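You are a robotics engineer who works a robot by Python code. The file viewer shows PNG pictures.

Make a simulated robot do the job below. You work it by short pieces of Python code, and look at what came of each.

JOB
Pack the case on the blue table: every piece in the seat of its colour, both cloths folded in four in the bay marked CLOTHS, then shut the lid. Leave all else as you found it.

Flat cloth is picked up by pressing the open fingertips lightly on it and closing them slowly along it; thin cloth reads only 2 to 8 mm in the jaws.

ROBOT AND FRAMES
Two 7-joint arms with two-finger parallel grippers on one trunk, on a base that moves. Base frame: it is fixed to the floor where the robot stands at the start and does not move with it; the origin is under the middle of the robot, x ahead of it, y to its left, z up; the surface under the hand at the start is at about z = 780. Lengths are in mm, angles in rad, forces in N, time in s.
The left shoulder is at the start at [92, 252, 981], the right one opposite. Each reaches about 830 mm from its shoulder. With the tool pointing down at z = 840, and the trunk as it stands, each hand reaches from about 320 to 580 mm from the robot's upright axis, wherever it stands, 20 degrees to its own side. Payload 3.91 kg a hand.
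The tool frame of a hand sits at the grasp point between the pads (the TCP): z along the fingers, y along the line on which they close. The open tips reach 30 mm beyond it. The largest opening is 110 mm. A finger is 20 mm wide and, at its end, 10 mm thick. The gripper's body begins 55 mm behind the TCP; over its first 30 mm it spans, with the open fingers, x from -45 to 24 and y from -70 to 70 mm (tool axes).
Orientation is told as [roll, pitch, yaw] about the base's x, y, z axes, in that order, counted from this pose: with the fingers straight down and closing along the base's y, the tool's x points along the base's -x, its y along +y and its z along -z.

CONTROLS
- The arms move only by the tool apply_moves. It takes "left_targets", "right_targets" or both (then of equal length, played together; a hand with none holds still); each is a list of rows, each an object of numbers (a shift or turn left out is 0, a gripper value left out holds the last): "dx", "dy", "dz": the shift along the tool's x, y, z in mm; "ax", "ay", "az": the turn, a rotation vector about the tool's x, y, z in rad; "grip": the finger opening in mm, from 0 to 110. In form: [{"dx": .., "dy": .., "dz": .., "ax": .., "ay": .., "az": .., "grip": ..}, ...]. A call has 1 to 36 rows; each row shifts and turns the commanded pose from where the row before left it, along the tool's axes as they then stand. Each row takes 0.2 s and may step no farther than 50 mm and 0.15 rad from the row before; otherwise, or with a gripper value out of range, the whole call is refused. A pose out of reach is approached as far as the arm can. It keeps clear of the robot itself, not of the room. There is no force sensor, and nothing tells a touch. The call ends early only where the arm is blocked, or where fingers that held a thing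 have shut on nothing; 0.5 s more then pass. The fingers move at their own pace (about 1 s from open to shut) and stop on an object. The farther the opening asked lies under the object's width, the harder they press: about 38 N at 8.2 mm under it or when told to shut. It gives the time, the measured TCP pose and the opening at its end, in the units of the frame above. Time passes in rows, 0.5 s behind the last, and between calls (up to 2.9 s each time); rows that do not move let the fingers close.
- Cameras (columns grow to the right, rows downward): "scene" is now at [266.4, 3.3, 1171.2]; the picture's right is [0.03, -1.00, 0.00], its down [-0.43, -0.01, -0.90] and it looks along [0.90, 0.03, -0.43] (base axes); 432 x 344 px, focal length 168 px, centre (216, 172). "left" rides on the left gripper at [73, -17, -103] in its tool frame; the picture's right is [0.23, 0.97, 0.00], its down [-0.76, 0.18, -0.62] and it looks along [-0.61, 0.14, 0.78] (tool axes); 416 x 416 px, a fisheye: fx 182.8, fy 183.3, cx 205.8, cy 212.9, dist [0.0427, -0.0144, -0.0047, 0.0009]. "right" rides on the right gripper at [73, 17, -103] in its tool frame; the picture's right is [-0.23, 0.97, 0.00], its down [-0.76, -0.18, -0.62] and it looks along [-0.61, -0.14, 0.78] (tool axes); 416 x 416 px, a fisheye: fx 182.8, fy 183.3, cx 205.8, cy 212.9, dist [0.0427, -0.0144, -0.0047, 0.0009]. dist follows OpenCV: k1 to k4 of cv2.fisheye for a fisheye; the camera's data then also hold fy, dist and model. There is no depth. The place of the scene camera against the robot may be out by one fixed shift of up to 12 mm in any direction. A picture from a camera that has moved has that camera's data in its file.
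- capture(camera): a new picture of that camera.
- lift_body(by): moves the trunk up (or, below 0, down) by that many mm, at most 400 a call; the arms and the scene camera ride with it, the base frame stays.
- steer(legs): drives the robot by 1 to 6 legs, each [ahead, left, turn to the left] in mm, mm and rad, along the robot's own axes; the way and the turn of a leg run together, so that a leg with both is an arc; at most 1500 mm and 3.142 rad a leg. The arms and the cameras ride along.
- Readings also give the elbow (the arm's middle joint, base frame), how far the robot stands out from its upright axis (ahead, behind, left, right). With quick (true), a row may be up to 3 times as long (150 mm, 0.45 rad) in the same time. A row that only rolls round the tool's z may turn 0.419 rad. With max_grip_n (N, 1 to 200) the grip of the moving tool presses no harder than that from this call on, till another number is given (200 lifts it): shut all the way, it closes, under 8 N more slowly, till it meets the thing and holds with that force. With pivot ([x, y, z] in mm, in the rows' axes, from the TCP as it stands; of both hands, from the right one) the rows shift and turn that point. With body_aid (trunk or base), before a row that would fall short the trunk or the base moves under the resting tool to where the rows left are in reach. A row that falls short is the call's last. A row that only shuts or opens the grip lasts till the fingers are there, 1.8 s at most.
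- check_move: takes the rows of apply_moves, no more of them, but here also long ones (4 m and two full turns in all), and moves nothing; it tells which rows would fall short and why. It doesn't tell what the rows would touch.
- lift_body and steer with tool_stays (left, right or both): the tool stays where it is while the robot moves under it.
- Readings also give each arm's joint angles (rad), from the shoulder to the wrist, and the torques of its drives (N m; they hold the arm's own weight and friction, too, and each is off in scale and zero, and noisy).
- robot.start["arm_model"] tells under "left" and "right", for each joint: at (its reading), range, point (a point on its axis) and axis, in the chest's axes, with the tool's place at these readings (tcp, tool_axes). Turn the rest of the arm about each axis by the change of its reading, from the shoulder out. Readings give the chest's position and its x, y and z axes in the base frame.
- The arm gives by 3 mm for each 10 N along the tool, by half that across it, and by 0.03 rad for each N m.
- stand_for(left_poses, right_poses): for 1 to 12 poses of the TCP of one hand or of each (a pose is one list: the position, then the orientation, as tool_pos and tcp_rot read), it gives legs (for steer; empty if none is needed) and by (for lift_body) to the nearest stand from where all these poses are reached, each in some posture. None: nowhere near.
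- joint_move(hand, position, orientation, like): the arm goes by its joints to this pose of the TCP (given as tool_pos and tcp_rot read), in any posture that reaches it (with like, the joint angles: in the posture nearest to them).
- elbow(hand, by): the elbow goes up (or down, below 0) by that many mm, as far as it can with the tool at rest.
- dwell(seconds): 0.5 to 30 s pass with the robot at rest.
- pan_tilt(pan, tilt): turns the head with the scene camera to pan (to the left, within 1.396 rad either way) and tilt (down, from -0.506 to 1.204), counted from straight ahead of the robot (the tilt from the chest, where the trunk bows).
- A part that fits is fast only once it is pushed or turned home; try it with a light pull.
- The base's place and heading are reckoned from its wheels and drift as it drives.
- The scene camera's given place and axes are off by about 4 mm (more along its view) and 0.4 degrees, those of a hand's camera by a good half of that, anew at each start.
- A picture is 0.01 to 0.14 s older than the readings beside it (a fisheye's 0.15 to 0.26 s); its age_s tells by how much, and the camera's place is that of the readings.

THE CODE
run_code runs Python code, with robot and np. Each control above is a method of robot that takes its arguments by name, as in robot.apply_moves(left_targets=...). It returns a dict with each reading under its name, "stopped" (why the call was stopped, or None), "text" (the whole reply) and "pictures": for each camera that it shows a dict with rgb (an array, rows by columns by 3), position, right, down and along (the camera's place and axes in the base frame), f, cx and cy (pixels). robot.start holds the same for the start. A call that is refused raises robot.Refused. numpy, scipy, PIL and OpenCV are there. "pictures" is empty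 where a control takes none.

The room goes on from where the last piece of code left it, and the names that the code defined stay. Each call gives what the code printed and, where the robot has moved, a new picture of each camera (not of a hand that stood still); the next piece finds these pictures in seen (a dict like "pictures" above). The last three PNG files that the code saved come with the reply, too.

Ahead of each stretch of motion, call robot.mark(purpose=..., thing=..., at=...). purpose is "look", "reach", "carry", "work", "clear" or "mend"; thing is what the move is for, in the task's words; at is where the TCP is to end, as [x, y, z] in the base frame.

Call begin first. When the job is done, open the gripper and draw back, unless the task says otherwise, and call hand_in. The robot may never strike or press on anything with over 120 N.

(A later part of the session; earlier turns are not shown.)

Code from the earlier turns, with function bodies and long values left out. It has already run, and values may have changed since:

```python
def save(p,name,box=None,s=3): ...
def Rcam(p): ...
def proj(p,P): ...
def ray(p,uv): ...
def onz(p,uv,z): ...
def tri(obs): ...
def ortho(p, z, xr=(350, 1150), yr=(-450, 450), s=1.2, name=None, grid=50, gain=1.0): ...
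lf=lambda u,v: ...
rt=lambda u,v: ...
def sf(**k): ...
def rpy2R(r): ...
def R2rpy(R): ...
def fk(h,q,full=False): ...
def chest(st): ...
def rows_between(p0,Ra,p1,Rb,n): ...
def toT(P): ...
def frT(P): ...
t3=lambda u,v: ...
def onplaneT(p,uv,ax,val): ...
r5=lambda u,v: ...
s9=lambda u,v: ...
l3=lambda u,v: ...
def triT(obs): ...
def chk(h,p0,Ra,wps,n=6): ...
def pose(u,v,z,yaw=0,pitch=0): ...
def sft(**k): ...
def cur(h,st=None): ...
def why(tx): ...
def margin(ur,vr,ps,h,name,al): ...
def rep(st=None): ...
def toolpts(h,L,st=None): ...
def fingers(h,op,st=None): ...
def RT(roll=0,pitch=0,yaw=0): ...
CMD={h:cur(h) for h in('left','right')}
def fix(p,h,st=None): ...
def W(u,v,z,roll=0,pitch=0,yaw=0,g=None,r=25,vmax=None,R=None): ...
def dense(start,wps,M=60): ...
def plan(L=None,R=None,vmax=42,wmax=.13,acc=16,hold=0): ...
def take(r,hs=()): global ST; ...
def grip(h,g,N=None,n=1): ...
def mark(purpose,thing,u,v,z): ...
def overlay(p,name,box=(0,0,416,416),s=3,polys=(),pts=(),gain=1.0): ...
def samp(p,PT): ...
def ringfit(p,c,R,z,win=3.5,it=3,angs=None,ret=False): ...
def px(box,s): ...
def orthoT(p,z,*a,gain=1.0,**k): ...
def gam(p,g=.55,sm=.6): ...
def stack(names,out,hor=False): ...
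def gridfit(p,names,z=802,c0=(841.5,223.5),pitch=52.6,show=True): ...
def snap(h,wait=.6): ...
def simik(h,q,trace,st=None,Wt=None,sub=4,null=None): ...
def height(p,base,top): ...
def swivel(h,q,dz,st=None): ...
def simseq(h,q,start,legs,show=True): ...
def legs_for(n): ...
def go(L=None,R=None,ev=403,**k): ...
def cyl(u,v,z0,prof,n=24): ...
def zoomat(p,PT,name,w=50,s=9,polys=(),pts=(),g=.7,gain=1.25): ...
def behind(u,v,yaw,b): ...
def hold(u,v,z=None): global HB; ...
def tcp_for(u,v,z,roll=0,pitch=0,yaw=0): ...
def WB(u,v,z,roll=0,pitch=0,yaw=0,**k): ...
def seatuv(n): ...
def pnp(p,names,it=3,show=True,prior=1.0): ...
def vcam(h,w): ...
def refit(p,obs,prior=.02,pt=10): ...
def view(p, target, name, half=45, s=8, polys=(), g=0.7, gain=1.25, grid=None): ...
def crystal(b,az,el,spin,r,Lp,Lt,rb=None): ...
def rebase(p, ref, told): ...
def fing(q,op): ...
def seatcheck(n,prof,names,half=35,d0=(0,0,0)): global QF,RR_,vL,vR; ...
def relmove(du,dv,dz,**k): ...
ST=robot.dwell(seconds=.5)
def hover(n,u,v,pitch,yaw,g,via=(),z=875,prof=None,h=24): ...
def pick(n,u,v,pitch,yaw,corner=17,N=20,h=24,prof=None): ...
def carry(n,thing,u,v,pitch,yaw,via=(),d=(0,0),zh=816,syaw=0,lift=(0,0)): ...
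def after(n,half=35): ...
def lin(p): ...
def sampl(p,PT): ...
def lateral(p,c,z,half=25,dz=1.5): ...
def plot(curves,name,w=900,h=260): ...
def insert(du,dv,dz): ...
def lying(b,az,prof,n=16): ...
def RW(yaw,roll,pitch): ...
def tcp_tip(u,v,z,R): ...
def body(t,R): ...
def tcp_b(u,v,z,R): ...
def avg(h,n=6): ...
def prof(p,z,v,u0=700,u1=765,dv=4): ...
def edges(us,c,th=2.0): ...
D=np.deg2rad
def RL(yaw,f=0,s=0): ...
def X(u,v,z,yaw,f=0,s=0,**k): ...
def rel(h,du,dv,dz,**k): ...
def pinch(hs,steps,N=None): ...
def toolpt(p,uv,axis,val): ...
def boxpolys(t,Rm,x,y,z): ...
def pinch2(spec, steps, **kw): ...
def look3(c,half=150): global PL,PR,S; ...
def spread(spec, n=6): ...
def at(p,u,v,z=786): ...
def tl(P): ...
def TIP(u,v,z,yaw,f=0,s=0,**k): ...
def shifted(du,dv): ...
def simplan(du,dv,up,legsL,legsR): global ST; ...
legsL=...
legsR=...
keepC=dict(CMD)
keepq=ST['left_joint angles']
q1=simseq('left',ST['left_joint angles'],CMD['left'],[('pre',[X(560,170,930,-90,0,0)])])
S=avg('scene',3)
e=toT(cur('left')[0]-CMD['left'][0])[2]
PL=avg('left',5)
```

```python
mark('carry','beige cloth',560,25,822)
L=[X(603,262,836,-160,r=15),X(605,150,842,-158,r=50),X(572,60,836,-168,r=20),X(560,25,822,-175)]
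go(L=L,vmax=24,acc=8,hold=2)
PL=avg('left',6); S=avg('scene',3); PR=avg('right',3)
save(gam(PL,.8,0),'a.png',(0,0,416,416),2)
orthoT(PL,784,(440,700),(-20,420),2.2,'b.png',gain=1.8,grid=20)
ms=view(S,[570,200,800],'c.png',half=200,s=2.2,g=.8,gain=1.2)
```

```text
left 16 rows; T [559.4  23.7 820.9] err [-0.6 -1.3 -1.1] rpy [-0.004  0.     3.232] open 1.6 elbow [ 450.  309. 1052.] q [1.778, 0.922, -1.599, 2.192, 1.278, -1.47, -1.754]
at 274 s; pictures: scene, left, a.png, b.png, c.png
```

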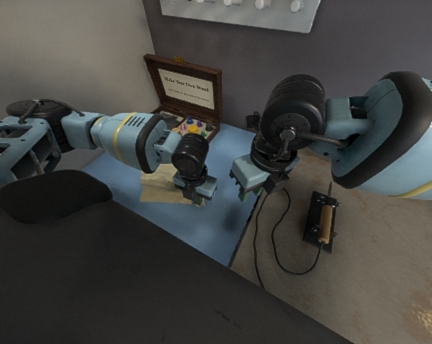

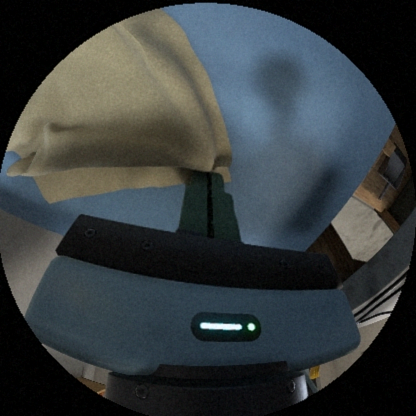

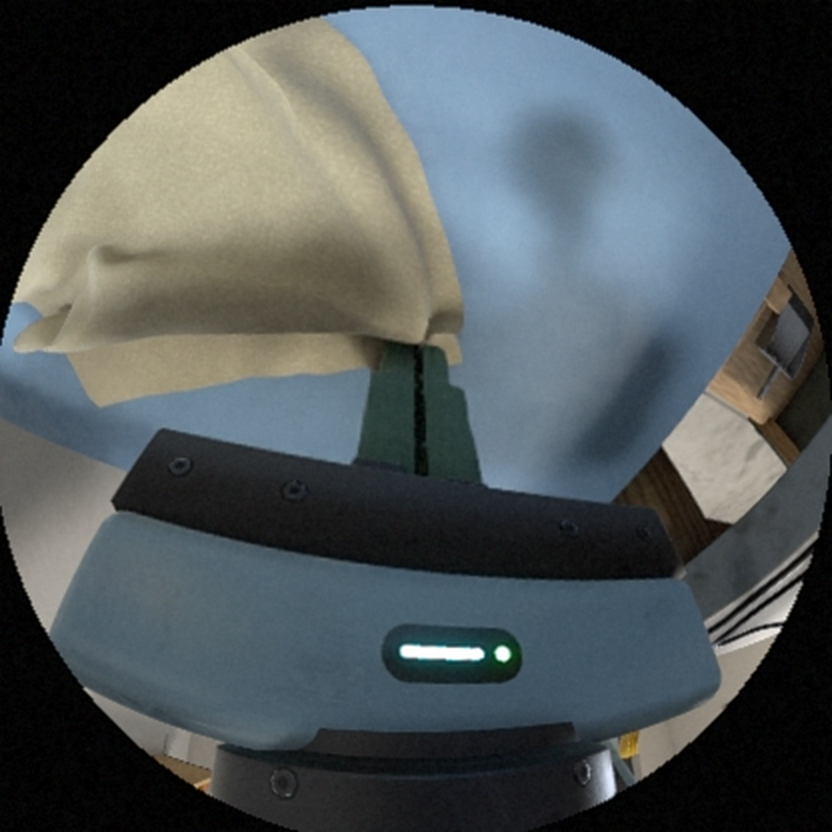

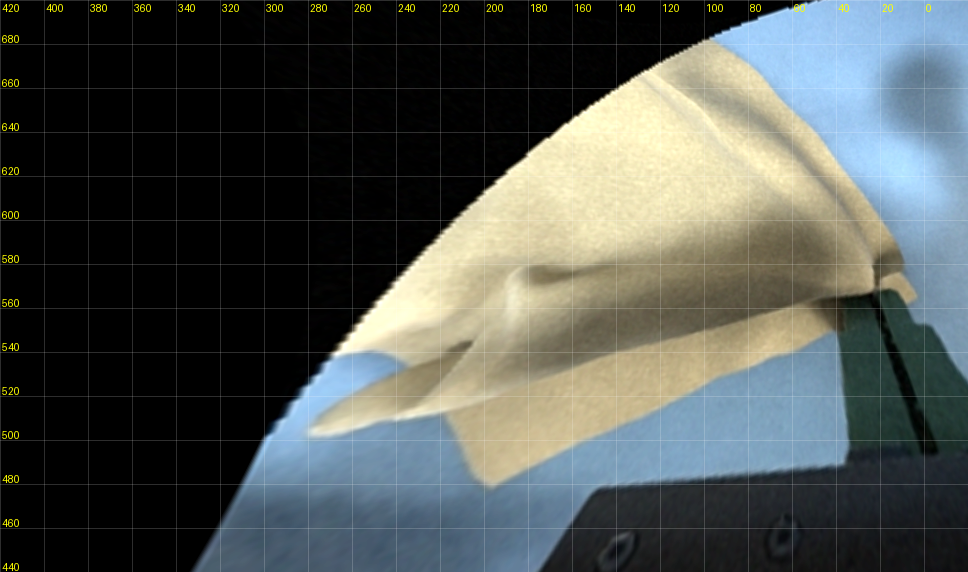

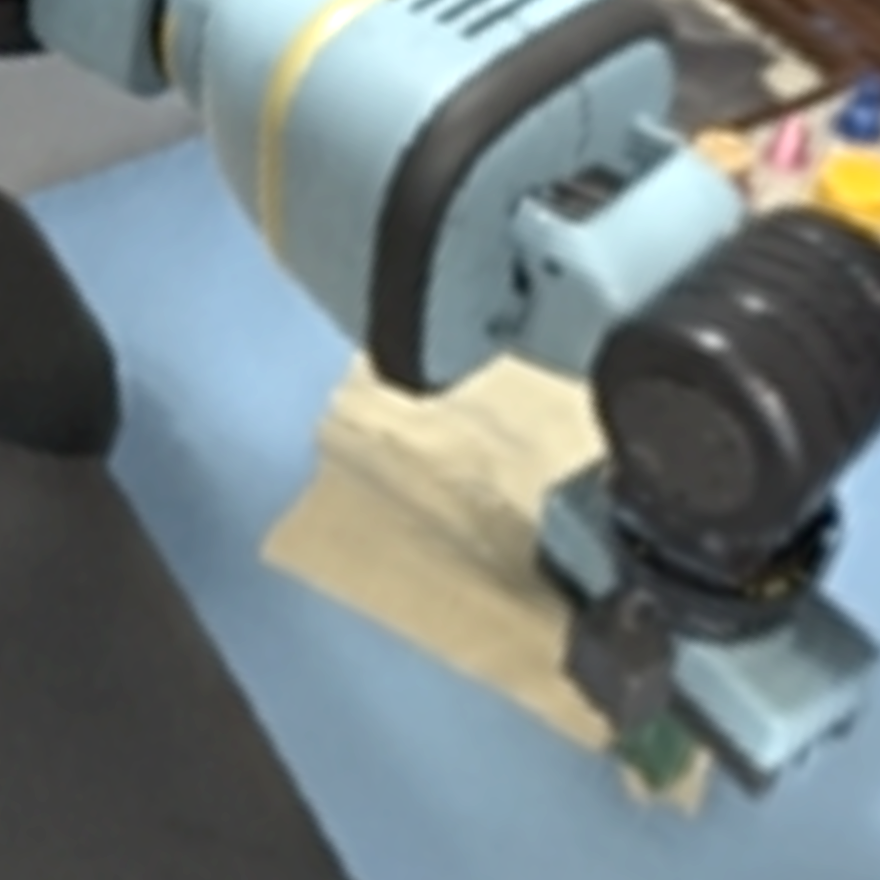

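```python
mark('reach','beige cloth',502,178,850)
go(L=[X(560,25,817,-172)],acc=4,vmax=6)
grip('left',31)
L=[X(560,26,856,-172,r=12),X(525,130,868,-162,r=30),X(502,178,852,-156)]
R=[X(565,-122,955,-128,0,.1,g=28,r=8),X(562,-30,900,-150,0,.05,r=30),X(560,22,855,-160)]
go(L=L,R=R,dry=True)
go(L=L,R=R,hold=2,acc=12)
PL=avg('left',6); PR=avg('right',6)
orthoT(PL,784,(450,600),(110,260),5,'a.png',gain=1.8,grid=20)
orthoT(PR,786,(500,650),(-50,100),5,'b.png',gain=1.8,grid=20)
view(PL,[560,24,790],'c.png',half=60,s=6,g=.8,gain=1.4)
```

```text
left 2 rows; T [559.6  24.  815.1] err [-0.4 -1.  -1.9] rpy [-0.002  0.     3.284] open 1.6 elbow [ 449.  309. 1049.] q [1.763, 0.92, -1.599, 2.185, 1.264, -1.463, -1.705]
open [30.7] None
left elbow maxv 393.0 minz 1055.0 end [ 288.  393. 1102.] margin 0.16 j 4 [ 1.79  1.49 -1.56  2.35  1.36 -1.39 -1.84]
right elbow maxv -286.0 minz 1079.0 end [ 522. -286. 1079.] margin 0.0 j 2 [ 1.95 -0.4  -1.69  1.12 -1.64  1.46  1.19]
8 rows; right hand would fall short: row 6, 7, 8 (row 6: the arm would meet the robot's body; short by 12.0 mm and 0.035 rad; no clear posture reaches the last pose from here; it does with the base 71.0 mm ahead and 71.0 to the left; with body_aid the robot looks for a place from which the rows are in reach)
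11 rows; right hand would fall short: row 7, 8, 9 (row 7: the arm would meet the robot's body; short by 21.0 mm and 0.052 rad; no clear posture reaches the last pose from here; it does with the base 71.0 mm ahead and 71.0 to the left; with body_aid the robot looks for a place from which the rows are in reach)
Traceback (most recent call last):
  File "code169", line 7, in <module>
    go(L=L,R=R,hold=2,acc=12)
    ~~^^^^^^^^^^^^^^^^^^^^^^^
  File "code35", line 11, in go
    return _go(L,R,**k)
  File "code18", line 53, in go
    if not dry: raise RuntimeError('not moved')
                ^^^^^^^^^^^^^^^^^^^^^^^^^^^^^^^
RuntimeError: not moved
at 276 s; pictures: scene, left
```

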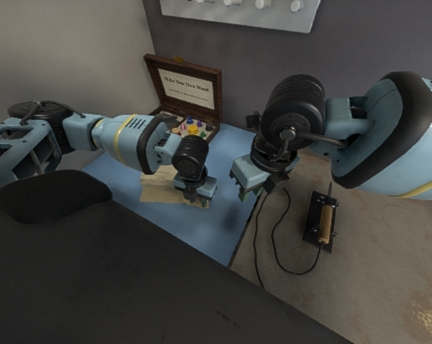

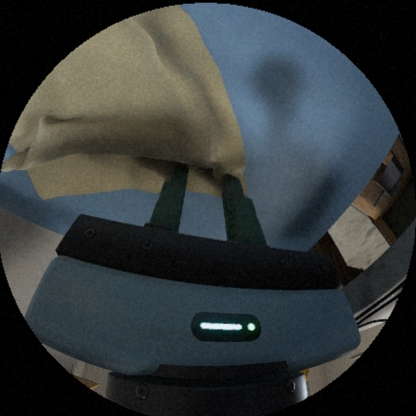

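```python
R=[X(565,-124,958,-127,0,.11,g=24,r=5),X(562,-75,915,-145,0,.2,r=30),X(561,-40,885,-158,0,.28)]
go(L=L,R=R,hold=2,acc=12)
PL=avg('left',6); PR=avg('right',6)
orthoT(PL,784,(450,600),(110,260),5,'a.png',gain=1.8,grid=20)
orthoT(PR,786,(500,650),(-50,100),5,'b.png',gain=1.8,grid=20)
view(PL,[560,24,790],'c.png',half=60,s=6,g=.8,gain=1.4)
def chk(h,wps):
    o,e,tr=plan(**{h[0].upper():wps}); print(robot.check_move(**o)['text'][:260])
for s_ in (0,.15,.3,.45):
    print(s_,end=' '); chk('right',[TIP(560,22,830,-160,0,s_),TIP(560,22,783,-160,0,s_)])
```

```text
left 10 rows; T [500.  176.4 850.5] err [-2.  -1.6 -1.5] rpy [-0.     0.005 -2.718] open 30.7 elbow [ 287.  393. 1100.] q [1.735, 1.494, -1.515, 2.361, 1.349, -1.395, -1.822]
right 10 rows; T [560.4 -41.4 884.9] err [-0.6 -1.4 -0.1] rpy [-0.265  0.108 -2.77 ] open 24.3 elbow [ 557. -404. 1069.] q [1.925, -0.028, -1.578, 1.635, -1.74, 1.293, 1.274]
0 right hand would fall short: row 3, 4 (row 3: the arm would meet the robot's body; short by 9.0 mm and 0.035 rad; no clear posture reaches the last pose from here; it does with the base 71.0 mm ahead and 71.0 to the left; it does with the tool turned by [0.262
0.15 every row is in reach
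0.3 every row is in reach
0.45 every row is in reach
at 278 s; pictures: scene, right, left, a.png, b.png, c.png
```

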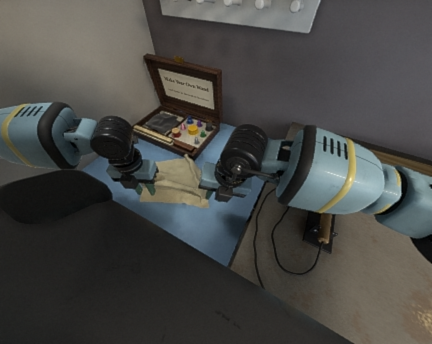

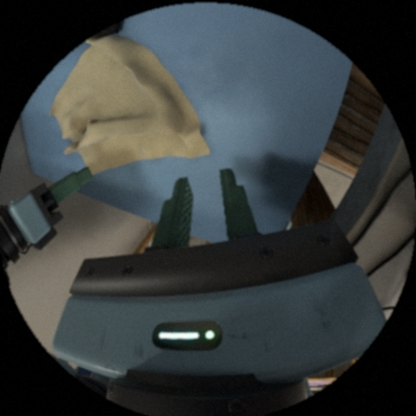

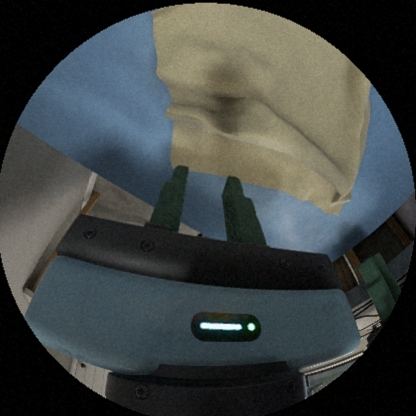

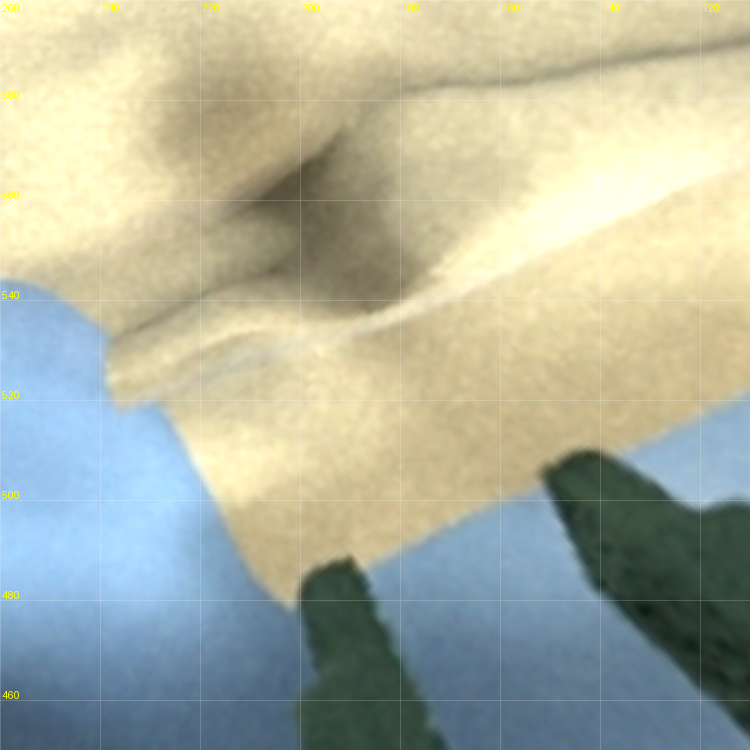

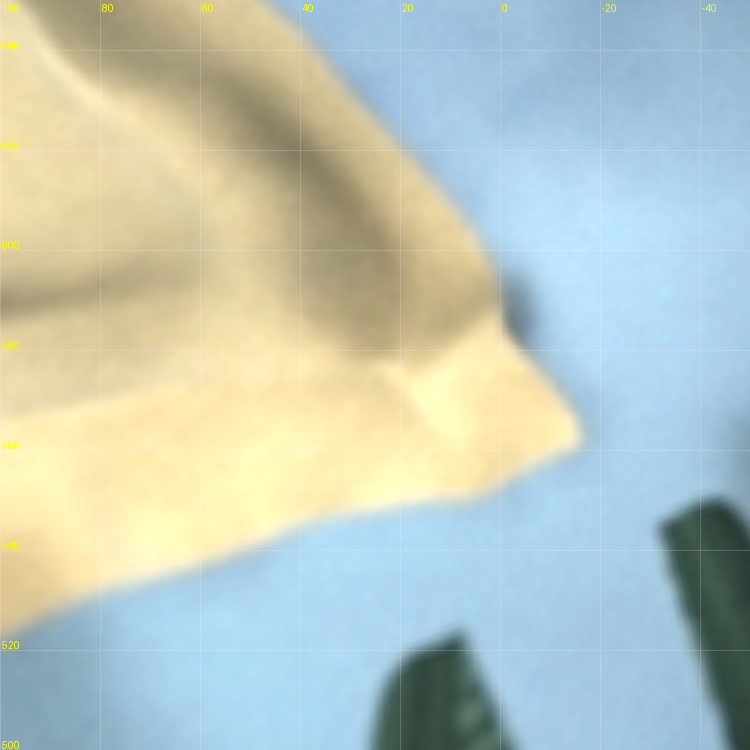

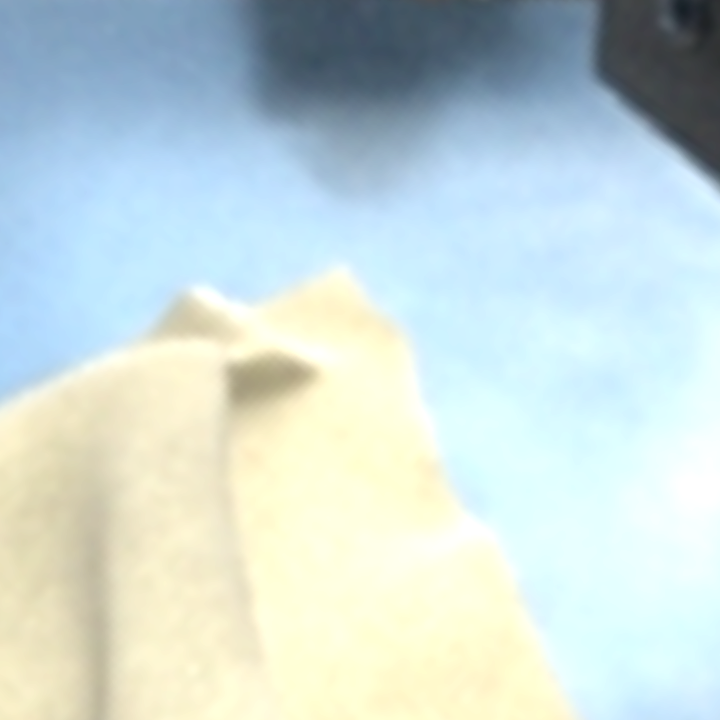

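```python
def TP(u,v,z,yaw,p=0,ro=0,**k):
    Rm=RW(D(yaw),ro,p); t=toT(frT([u,v,z])-30*Rm[:,2]); return W(*t,R=Rm,**k)
for p_ in (0,.05,.1,.15):
    print(p_,end=' '); chk('right',[TP(564,15,830,-158,p_),TP(564,15,778,-158,p_)])
```

```text
0 right hand would fall short: row 3, 4 (row 3: the arm would meet the robot's body; short by 7.0 mm and 0.035 rad; no clear posture reaches the last pose from here; it does with the base 71.0 mm ahead and 71.0 to the left; it does with the tool turned by [0.262
0.05 right hand would fall short: row 3, 4 (row 3: the arm would meet the robot's body; short by 7.0 mm and 0.035 rad; no clear posture reaches the last pose from here; it does with the base 71.0 mm ahead and 71.0 to the left; it does with the tool turned by [0.262
0.1 right hand would fall short: row 3, 4 (row 3: the arm would meet the robot's body; short by 6.0 mm and 0.035 rad; no clear posture reaches the last pose from here; it does with the base 71.0 mm ahead and 71.0 to the left; it does with the tool turned by [0.262
0.15 right hand would fall short: row 4 (row 4: the arm would meet the robot's body; short by 18.0 mm and 0.017 rad; no clear posture reaches the last pose from here; it does with the base 71.0 mm ahead and 71.0 to the left; it does with the tool turned by [0.262,
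at 278 s; pictures: scene
```

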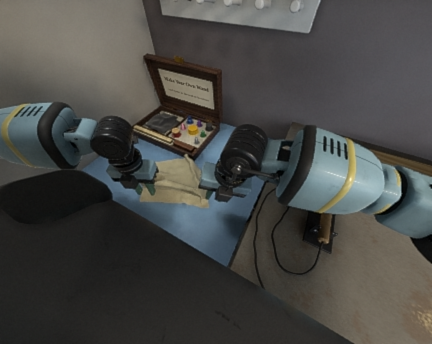

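```python
for v_ in (10,5,0,-5,-10):
    o,e,tr=plan(R=[TP(564,v_,830,-158),TP(564,v_,778,-158)]); print(v_,robot.check_move(**o)['text'][:40], simik('right',ST['right_joint angles'],tr['right'])[-1][0].round(2))
for p_ in (.2,.25,.3):
    o,e,tr=plan(R=[TP(568,16,830,-158,p_),TP(568,16,780,-158,p_)]); print(p_,robot.check_move(**o)['text'][:40], simik('right',ST['right_joint angles'],tr['right'])[-1][0].round(2))
for ro in (-.03,.03,.06):
    o,e,tr=plan(R=[TP(566,14,830,-158,.12,-ro),TP(566,14,780,-158,.12,-ro)]); print(ro,toT(e['right'][0]-190*e['right'][1][:,2]).round(),robot.check_move(**o)['text'][:40])
```

```text
10 right hand would fall short: row 3, 4 (r [ 1.86 -0.39 -1.74  1.12 -1.71  1.41  1.14]
5 right hand would fall short: row 4 (row  [ 1.86 -0.37 -1.74  1.14 -1.71  1.41  1.15]
0 right hand would fall short: row 4 (row  [ 1.87 -0.35 -1.74  1.17 -1.71  1.41  1.15]
-5 right hand would fall short: row 4 (row  [ 1.87 -0.33 -1.74  1.2  -1.71  1.41  1.16]
-10 every row is in reach [ 1.87 -0.32 -1.74  1.22 -1.71  1.41  1.17]
0.2 right hand would fall short: row 4 (row  [ 1.89 -0.35 -1.78  1.3  -1.89  1.33  1.32]
0.25 every row is in reach [ 1.9  -0.34 -1.8   1.35 -1.94  1.31  1.38]
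0.3 every row is in reach [ 1.9  -0.33 -1.82  1.39 -2.    1.3   1.43]
-0.03 [539.  10. 998.] right hand would fall short: row 3, 4 (r
0.03 [544.  -2. 998.] right hand would fall short: row 3 (row 
0.06 [546.  -8. 998.] every row is in reach
at 278 s; pictures: scene
```

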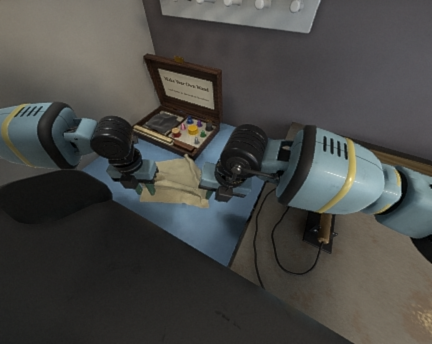

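```python
mark('reach','beige cloth',503,185,811)
L=[X(503,185,838,-155,r=5),X(503,185.5,820,-155,r=2),X(503,185.5,811,-155,vmax=5)]
R=[TP(568,15,812,-158,.28,g=31,r=8),TP(569,18,790,-158,.28,r=2),TP(569,18,780,-158,.28,vmax=5)]
go(L=L,R=R,acc=10,hold=1)
PL=avg('left',4); PR=avg('right',4)
save(gam(PL,.8,0),'a.png',(80,60,340,280),3); save(gam(PR,.8,0),'b.png',(80,60,340,280),3)
```

```text
left 9 rows; T [500.9 183.8 812.3] err [-2.1 -1.7  1.3] rpy [-0.002  0.007 -2.698] open 30.7 elbow [ 291.  392. 1092.] q [1.658, 1.478, -1.562, 2.307, 1.26, -1.304, -1.817]
right 9 rows; T [561.   13.8 810. ] err [-0.3 -1.   1.2] rpy [-0.002  0.278 -2.756] open 31.4 elbow [ 516. -314. 1002.] q [1.695, -0.305, -1.607, 1.367, -2.203, 1.496, 1.295]
at 281 s; pictures: scene, right, left, a.png, b.png
```

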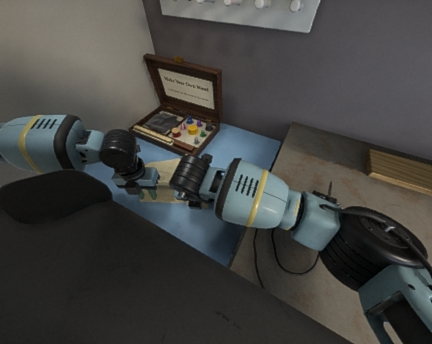

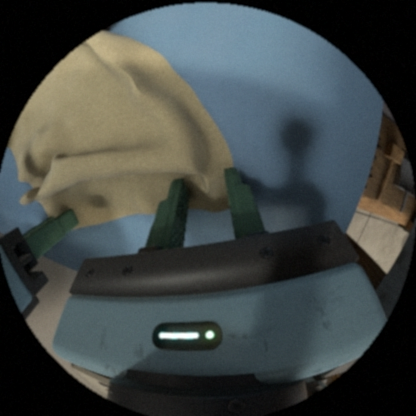

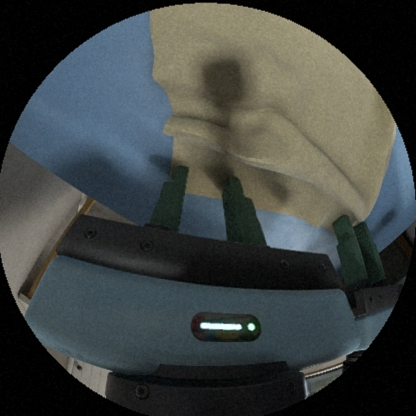

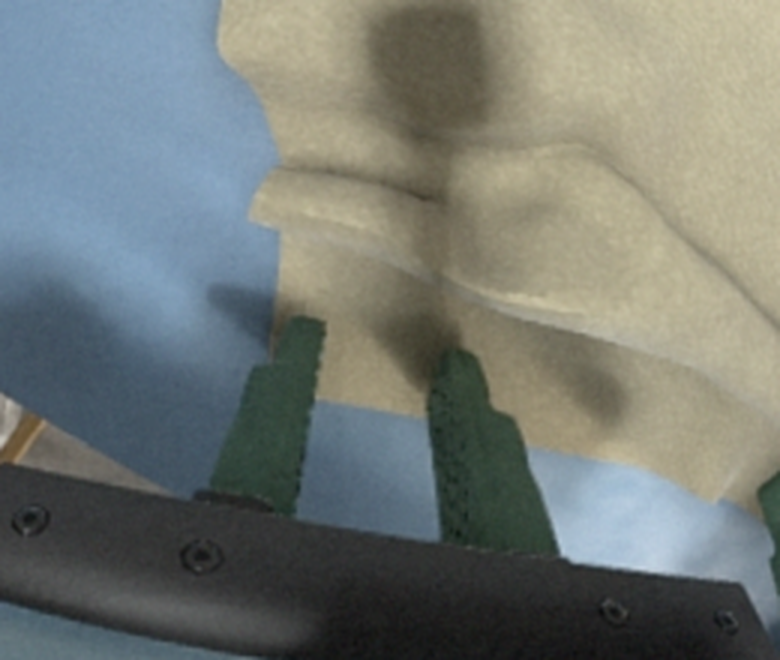

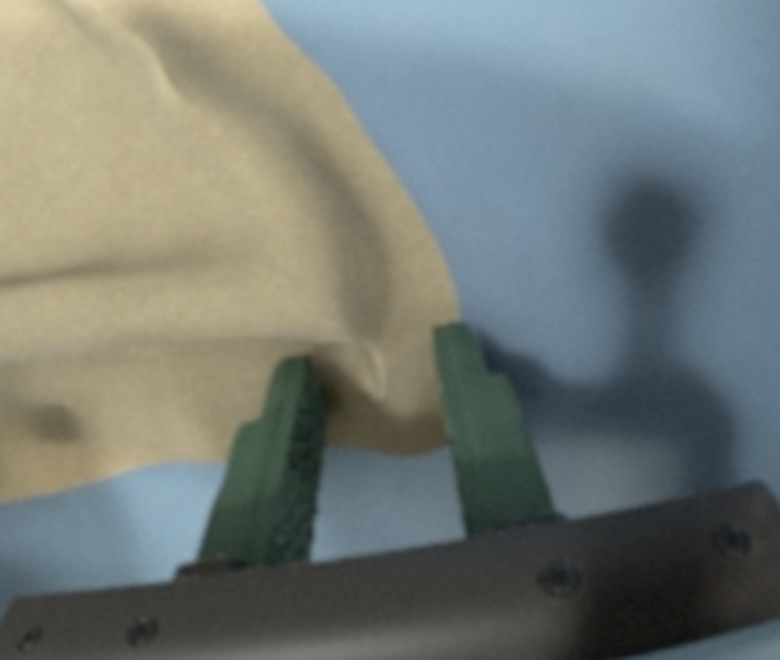

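```python
mark('work','beige cloth',514,162,811)
go(L=[rel('left',0,0,-.5)],R=[rel('right',0,0,-1.3)],acc=3,vmax=4)
pinch2({'left':([9.5,-20,0],True),'right':([0,0,-.2],True)},[27,23,19,15,11,7,3,0])
PL=avg('left',4); PR=avg('right',4)
save(gam(PL,.8,0),'a.png',(80,60,340,280),3); save(gam(PR,.8,0),'b.png',(80,60,340,280),3)
```

```text
left 1 rows; T [500.9 183.8 812.3] err [-2.1 -1.7  1.8] rpy [-0.002  0.007 -2.698] open 30.7 elbow [ 291.  392. 1092.] q [1.658, 1.477, -1.562, 2.307, 1.258, -1.304, -1.817]
right 1 rows; T [560.8  13.8 810. ] err [-0.5 -1.1  2.5] rpy [ 0.     0.281 -2.757] open 31.4 elbow [ 516. -314. 1002.] q [1.695, -0.305, -1.609, 1.368, -2.204, 1.496, 1.297]
left open 1.9 err [-1.3 -0.9  2.1] None t 283.2
right open 1.9 err [-0.8 -1.   2.6] None t 283.2
at 283 s; pictures: scene, right, left, a.png, b.png
```

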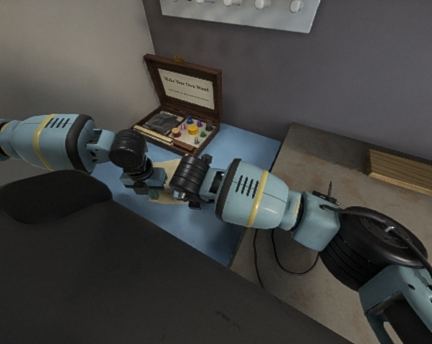

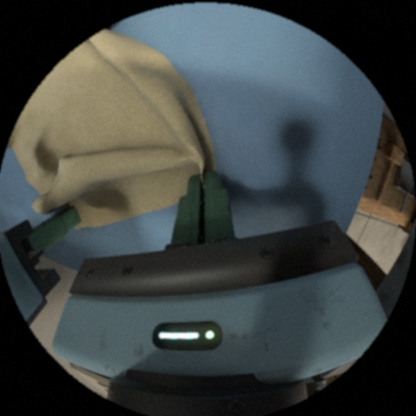

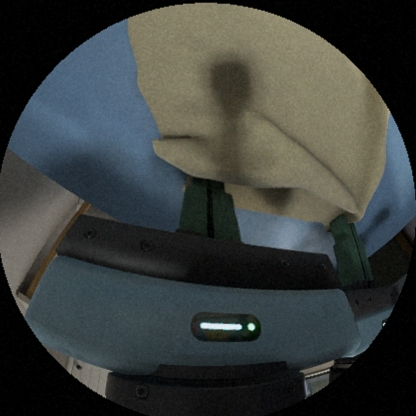

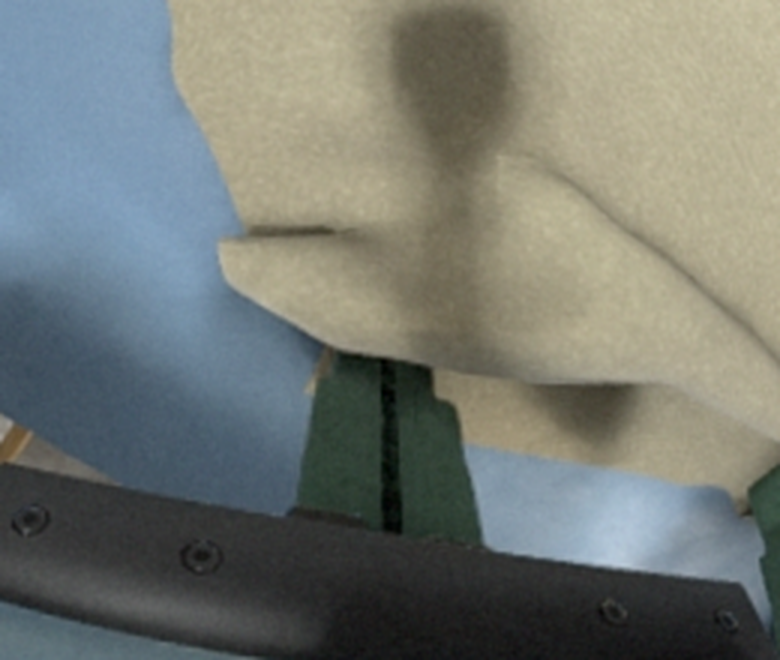

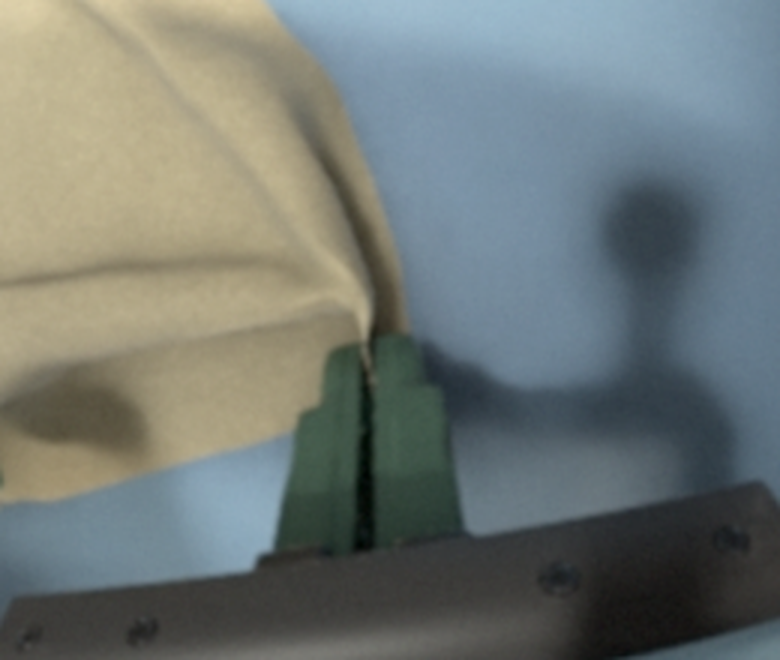

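```python
mark('work','beige cloth',520,114,1030)
L=[TIP(513,158,805,-157,0,-.02,r=15),TIP(524,130,895,-168,.05,-.1,r=40),TIP(522,108,998,-180,0,-.2)]
R=[TP(569,10,803,-159,.24,-.03,r=15),TIP(555,-25,895,-170,.08,.14,r=40),TIP(522,-51,998,-180,0,.2)]
o,tr=go(L=L,R=R,dry=True,vmax=32,acc=10)
print([round(np.linalg.norm((a+30*Ra[:,2])-(b+30*Rb[:,2]))) for (a,Ra),(b,Rb) in zip(tr['left'],tr['right'])])
go(L=L,R=R,hold=4,vmax=32,acc=10)
m=look3([540,30,890],170)
```

```text
left elbow maxv 388.0 minz 1089.0 end [ 333.  381. 1131.] margin 0.13 j 4 [ 2.12  1.36 -1.27  2.29  1.93 -1.65 -2.14]
right elbow maxv -317.0 minz 1005.0 end [ 549. -364. 1065.] margin 0.1 j 2 [ 1.87 -0.16 -1.1   1.71 -1.76  1.89  1.76]
10 rows; every row is in reach
[158, 158, 158, 158, 158, 158, 158, 158, 159, 159]
left 14 rows; T [ 520.6  112.3 1026.1] err [-1.4 -1.7 -1.3] rpy [0.201 0.    3.148] open 1.6 elbow [ 334.  382. 1127.] q [2.073, 1.353, -1.227, 2.306, 1.92, -1.658, -2.124]
right 14 rows; T [ 521.8  -58.3 1028.1] err [-0.2 -1.4  0.7] rpy [-0.197 -0.002  3.143] open 1.9 elbow [ 558. -385. 1113.] q [2.026, -0.091, -1.241, 1.719, -1.606, 1.714, 1.784]
at 288 s; pictures: scene, right, left, a.png, b.png, c.png
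```

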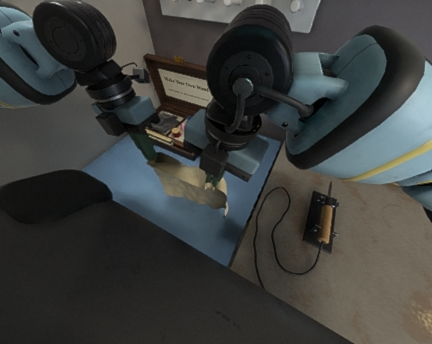

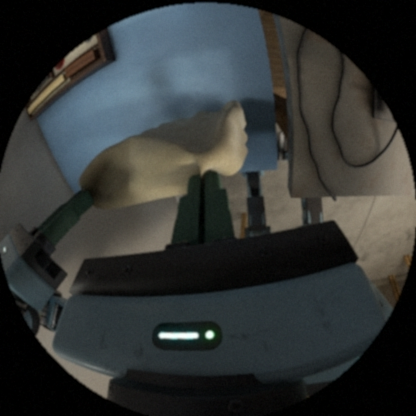

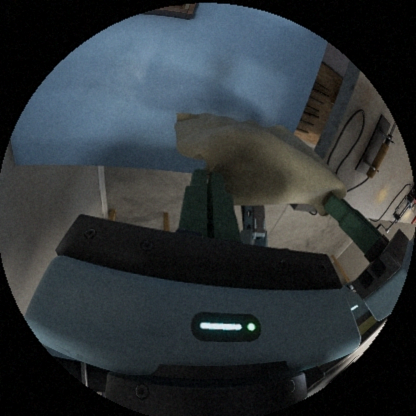

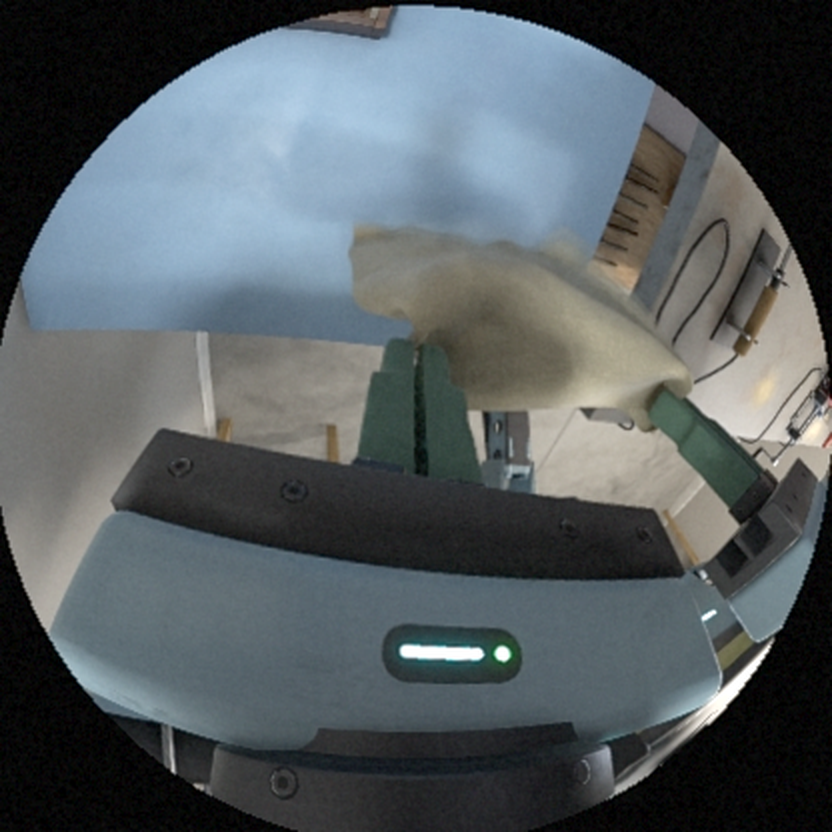

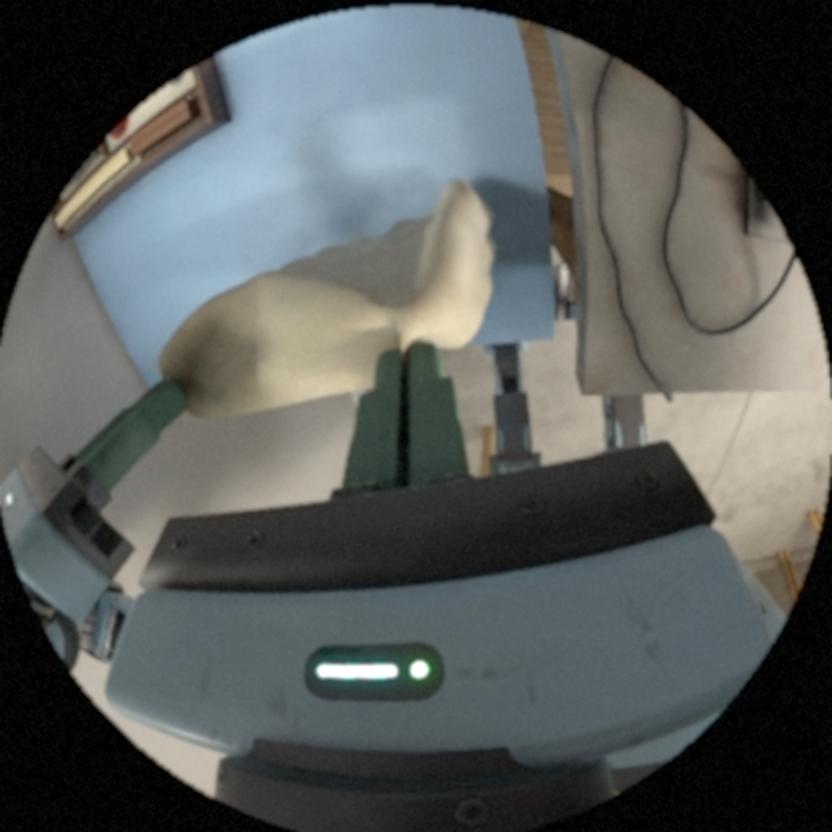

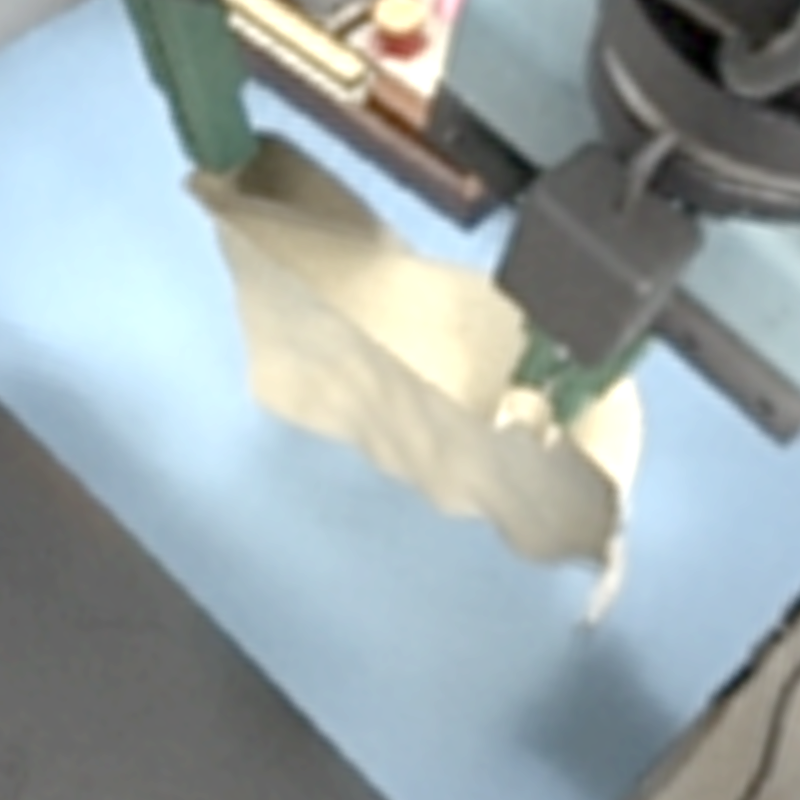

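```python
mark('work','beige cloth',655,110,885)
L=[TIP(545,108,972,-180,0,-.18,r=25),TIP(655,107,856,-180,0,-.1)]
R=[TIP(545,-51,972,-180,0,.18,r=25),TIP(655,-51,856,-180,0,.1)]
go(L=L,R=R,hold=2,vmax=24,acc=8)
m=look3([600,20,810],150)
orthoT(PL,783,(490,720),(-120,190),3,'a.png',gain=1.6,grid=20)
orthoT(PR,783,(490,720),(-120,190),3,'b.png',gain=1.6,grid=20)
```

```text
left 13 rows; T [653.8 109.1 884.5] err [-1.2 -0.9 -1.4] rpy [0.101 0.002 3.146] open 1.6 elbow [ 425.  335. 1086.] q [1.901, 1.045, -1.484, 1.873, 1.539, -1.464, -2.309]
right 13 rows; T [654.4 -54.6 885.6] err [-0.6 -0.6 -0.3] rpy [-0.108  0.004  3.145] open 1.9 elbow [ 549. -365. 1059.] q [1.881, -0.148, -1.445, 1.197, -1.775, 1.538, 1.312]
at 291 s; pictures: scene, right, left, c.png, a.png, b.png
```

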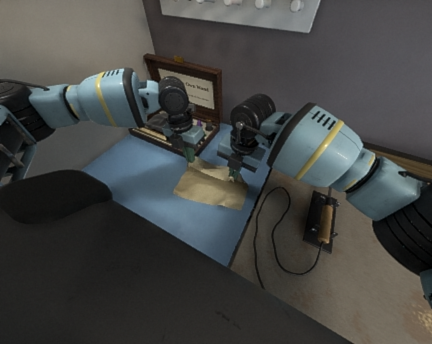

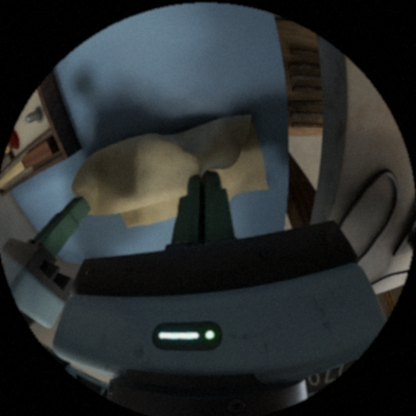

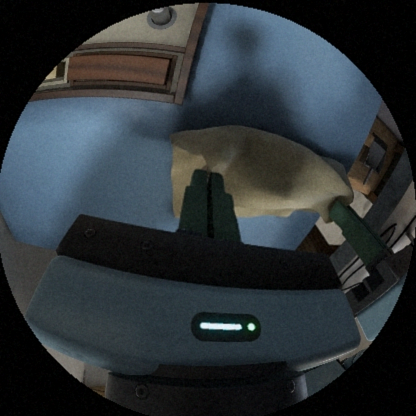

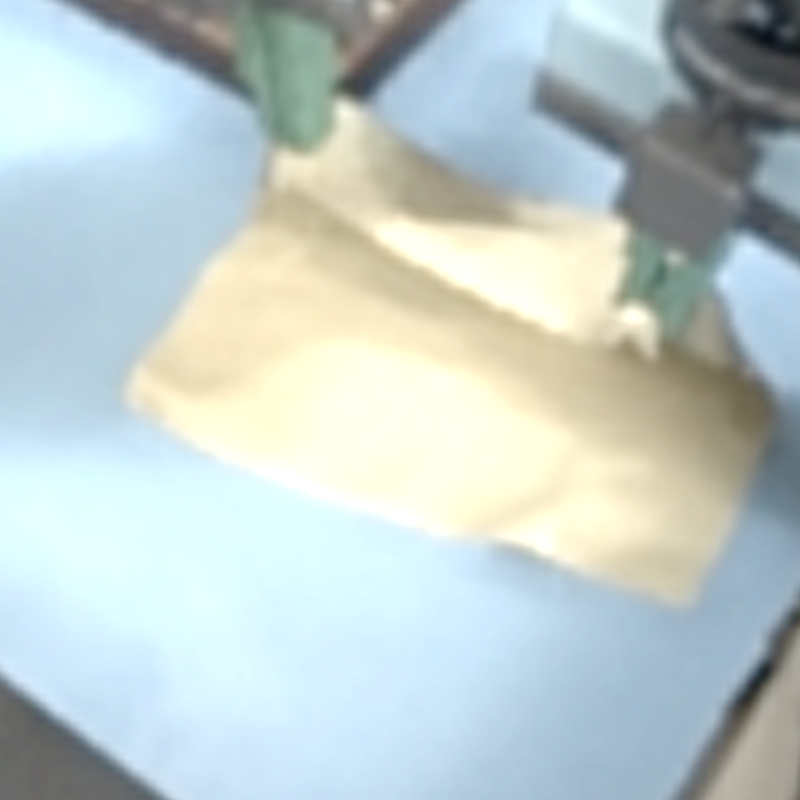

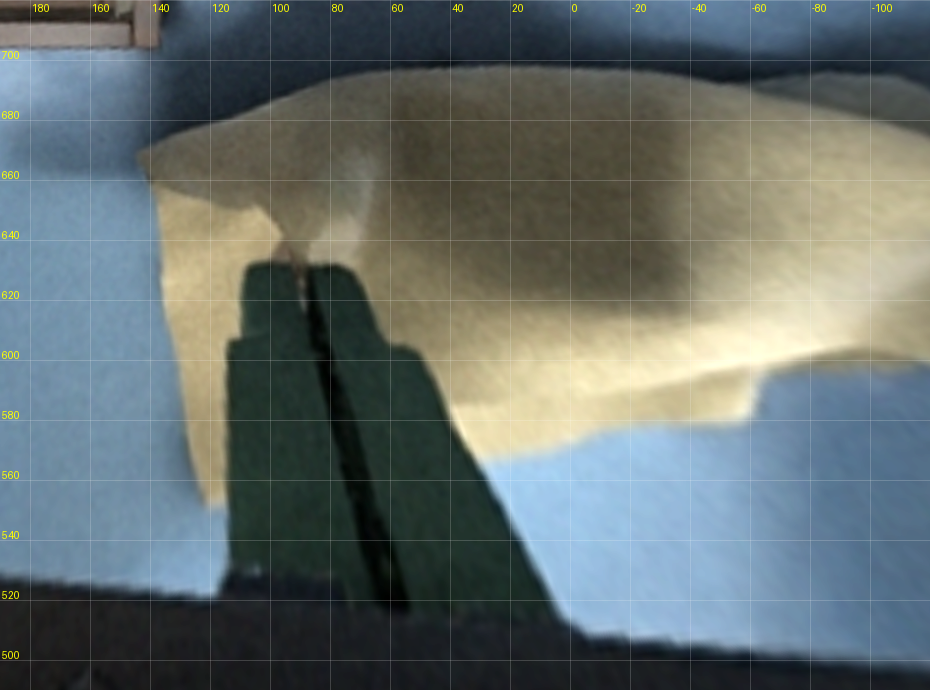

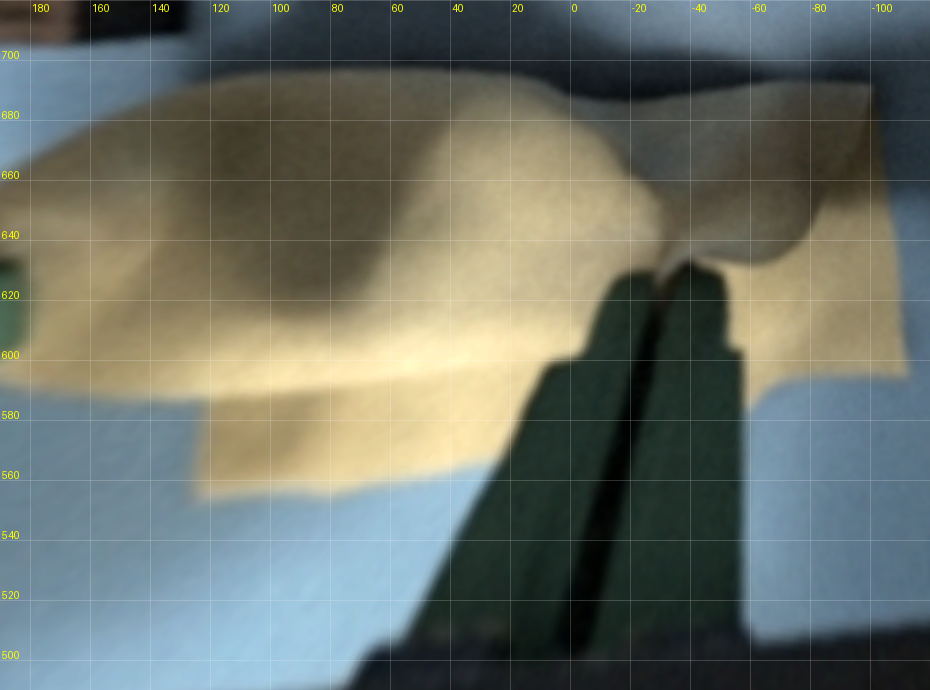

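```python
mark('work','beige cloth',573,87,828)
L=[TIP(622,97,852,-175,0,-.06,r=25),TIP(586,89,826,-171,0,-.02,r=18),TIP(573,87,798,-169.6)]
R=[TIP(637,-60,852,-175,0,.06,r=25),TIP(614,-65,826,-171,0,.02,r=18),TIP(605,-66.5,798,-169.6)]
o,tr=go(L=L,R=R,dry=True,vmax=20,acc=8)
print([round(np.linalg.norm((a+30*Ra[:,2])-(b+30*Rb[:,2]))) for (a,Ra),(b,Rb) in zip(tr['left'],tr['right'])])
go(L=L,R=R,hold=2,vmax=20,acc=8)
m=look3([620,10,800],150)
orthoT(PL,786,(510,740),(-140,170),3,'a.png',gain=1.6,grid=20)
orthoT(PR,786,(510,740),(-140,170),3,'b.png',gain=1.6,grid=20)
```

```text
left elbow maxv 344.0 minz 1068.0 end [ 409.  343. 1068.] margin 0.35 j 4 [ 1.8   1.09 -1.58  2.16  1.33 -1.43 -1.86]
right elbow maxv -363.0 minz 1033.0 end [ 543. -368. 1033.] margin 0.25 j 2 [ 1.81 -0.14 -1.57  1.33 -1.83  1.55  1.28]
8 rows; every row is in reach
[158, 158, 157, 157, 157, 157, 157, 157]
left 10 rows; T [571.8  85.9 826.2] err [-1.2 -1.1 -1.8] rpy [0.    0.    3.324] open 1.6 elbow [ 408.  342. 1064.] q [1.77, 1.089, -1.557, 2.162, 1.316, -1.442, -1.862]
right 10 rows; T [604.8 -67.2 828.1] err [-0.2 -0.7  0.1] rpy [-0.002  0.002  3.324] open 1.9 elbow [ 544. -370. 1033.] q [1.81, -0.131, -1.569, 1.342, -1.831, 1.545, 1.283]
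at 293 s; pictures: scene, right, left, c.png, a.png, b.png
```

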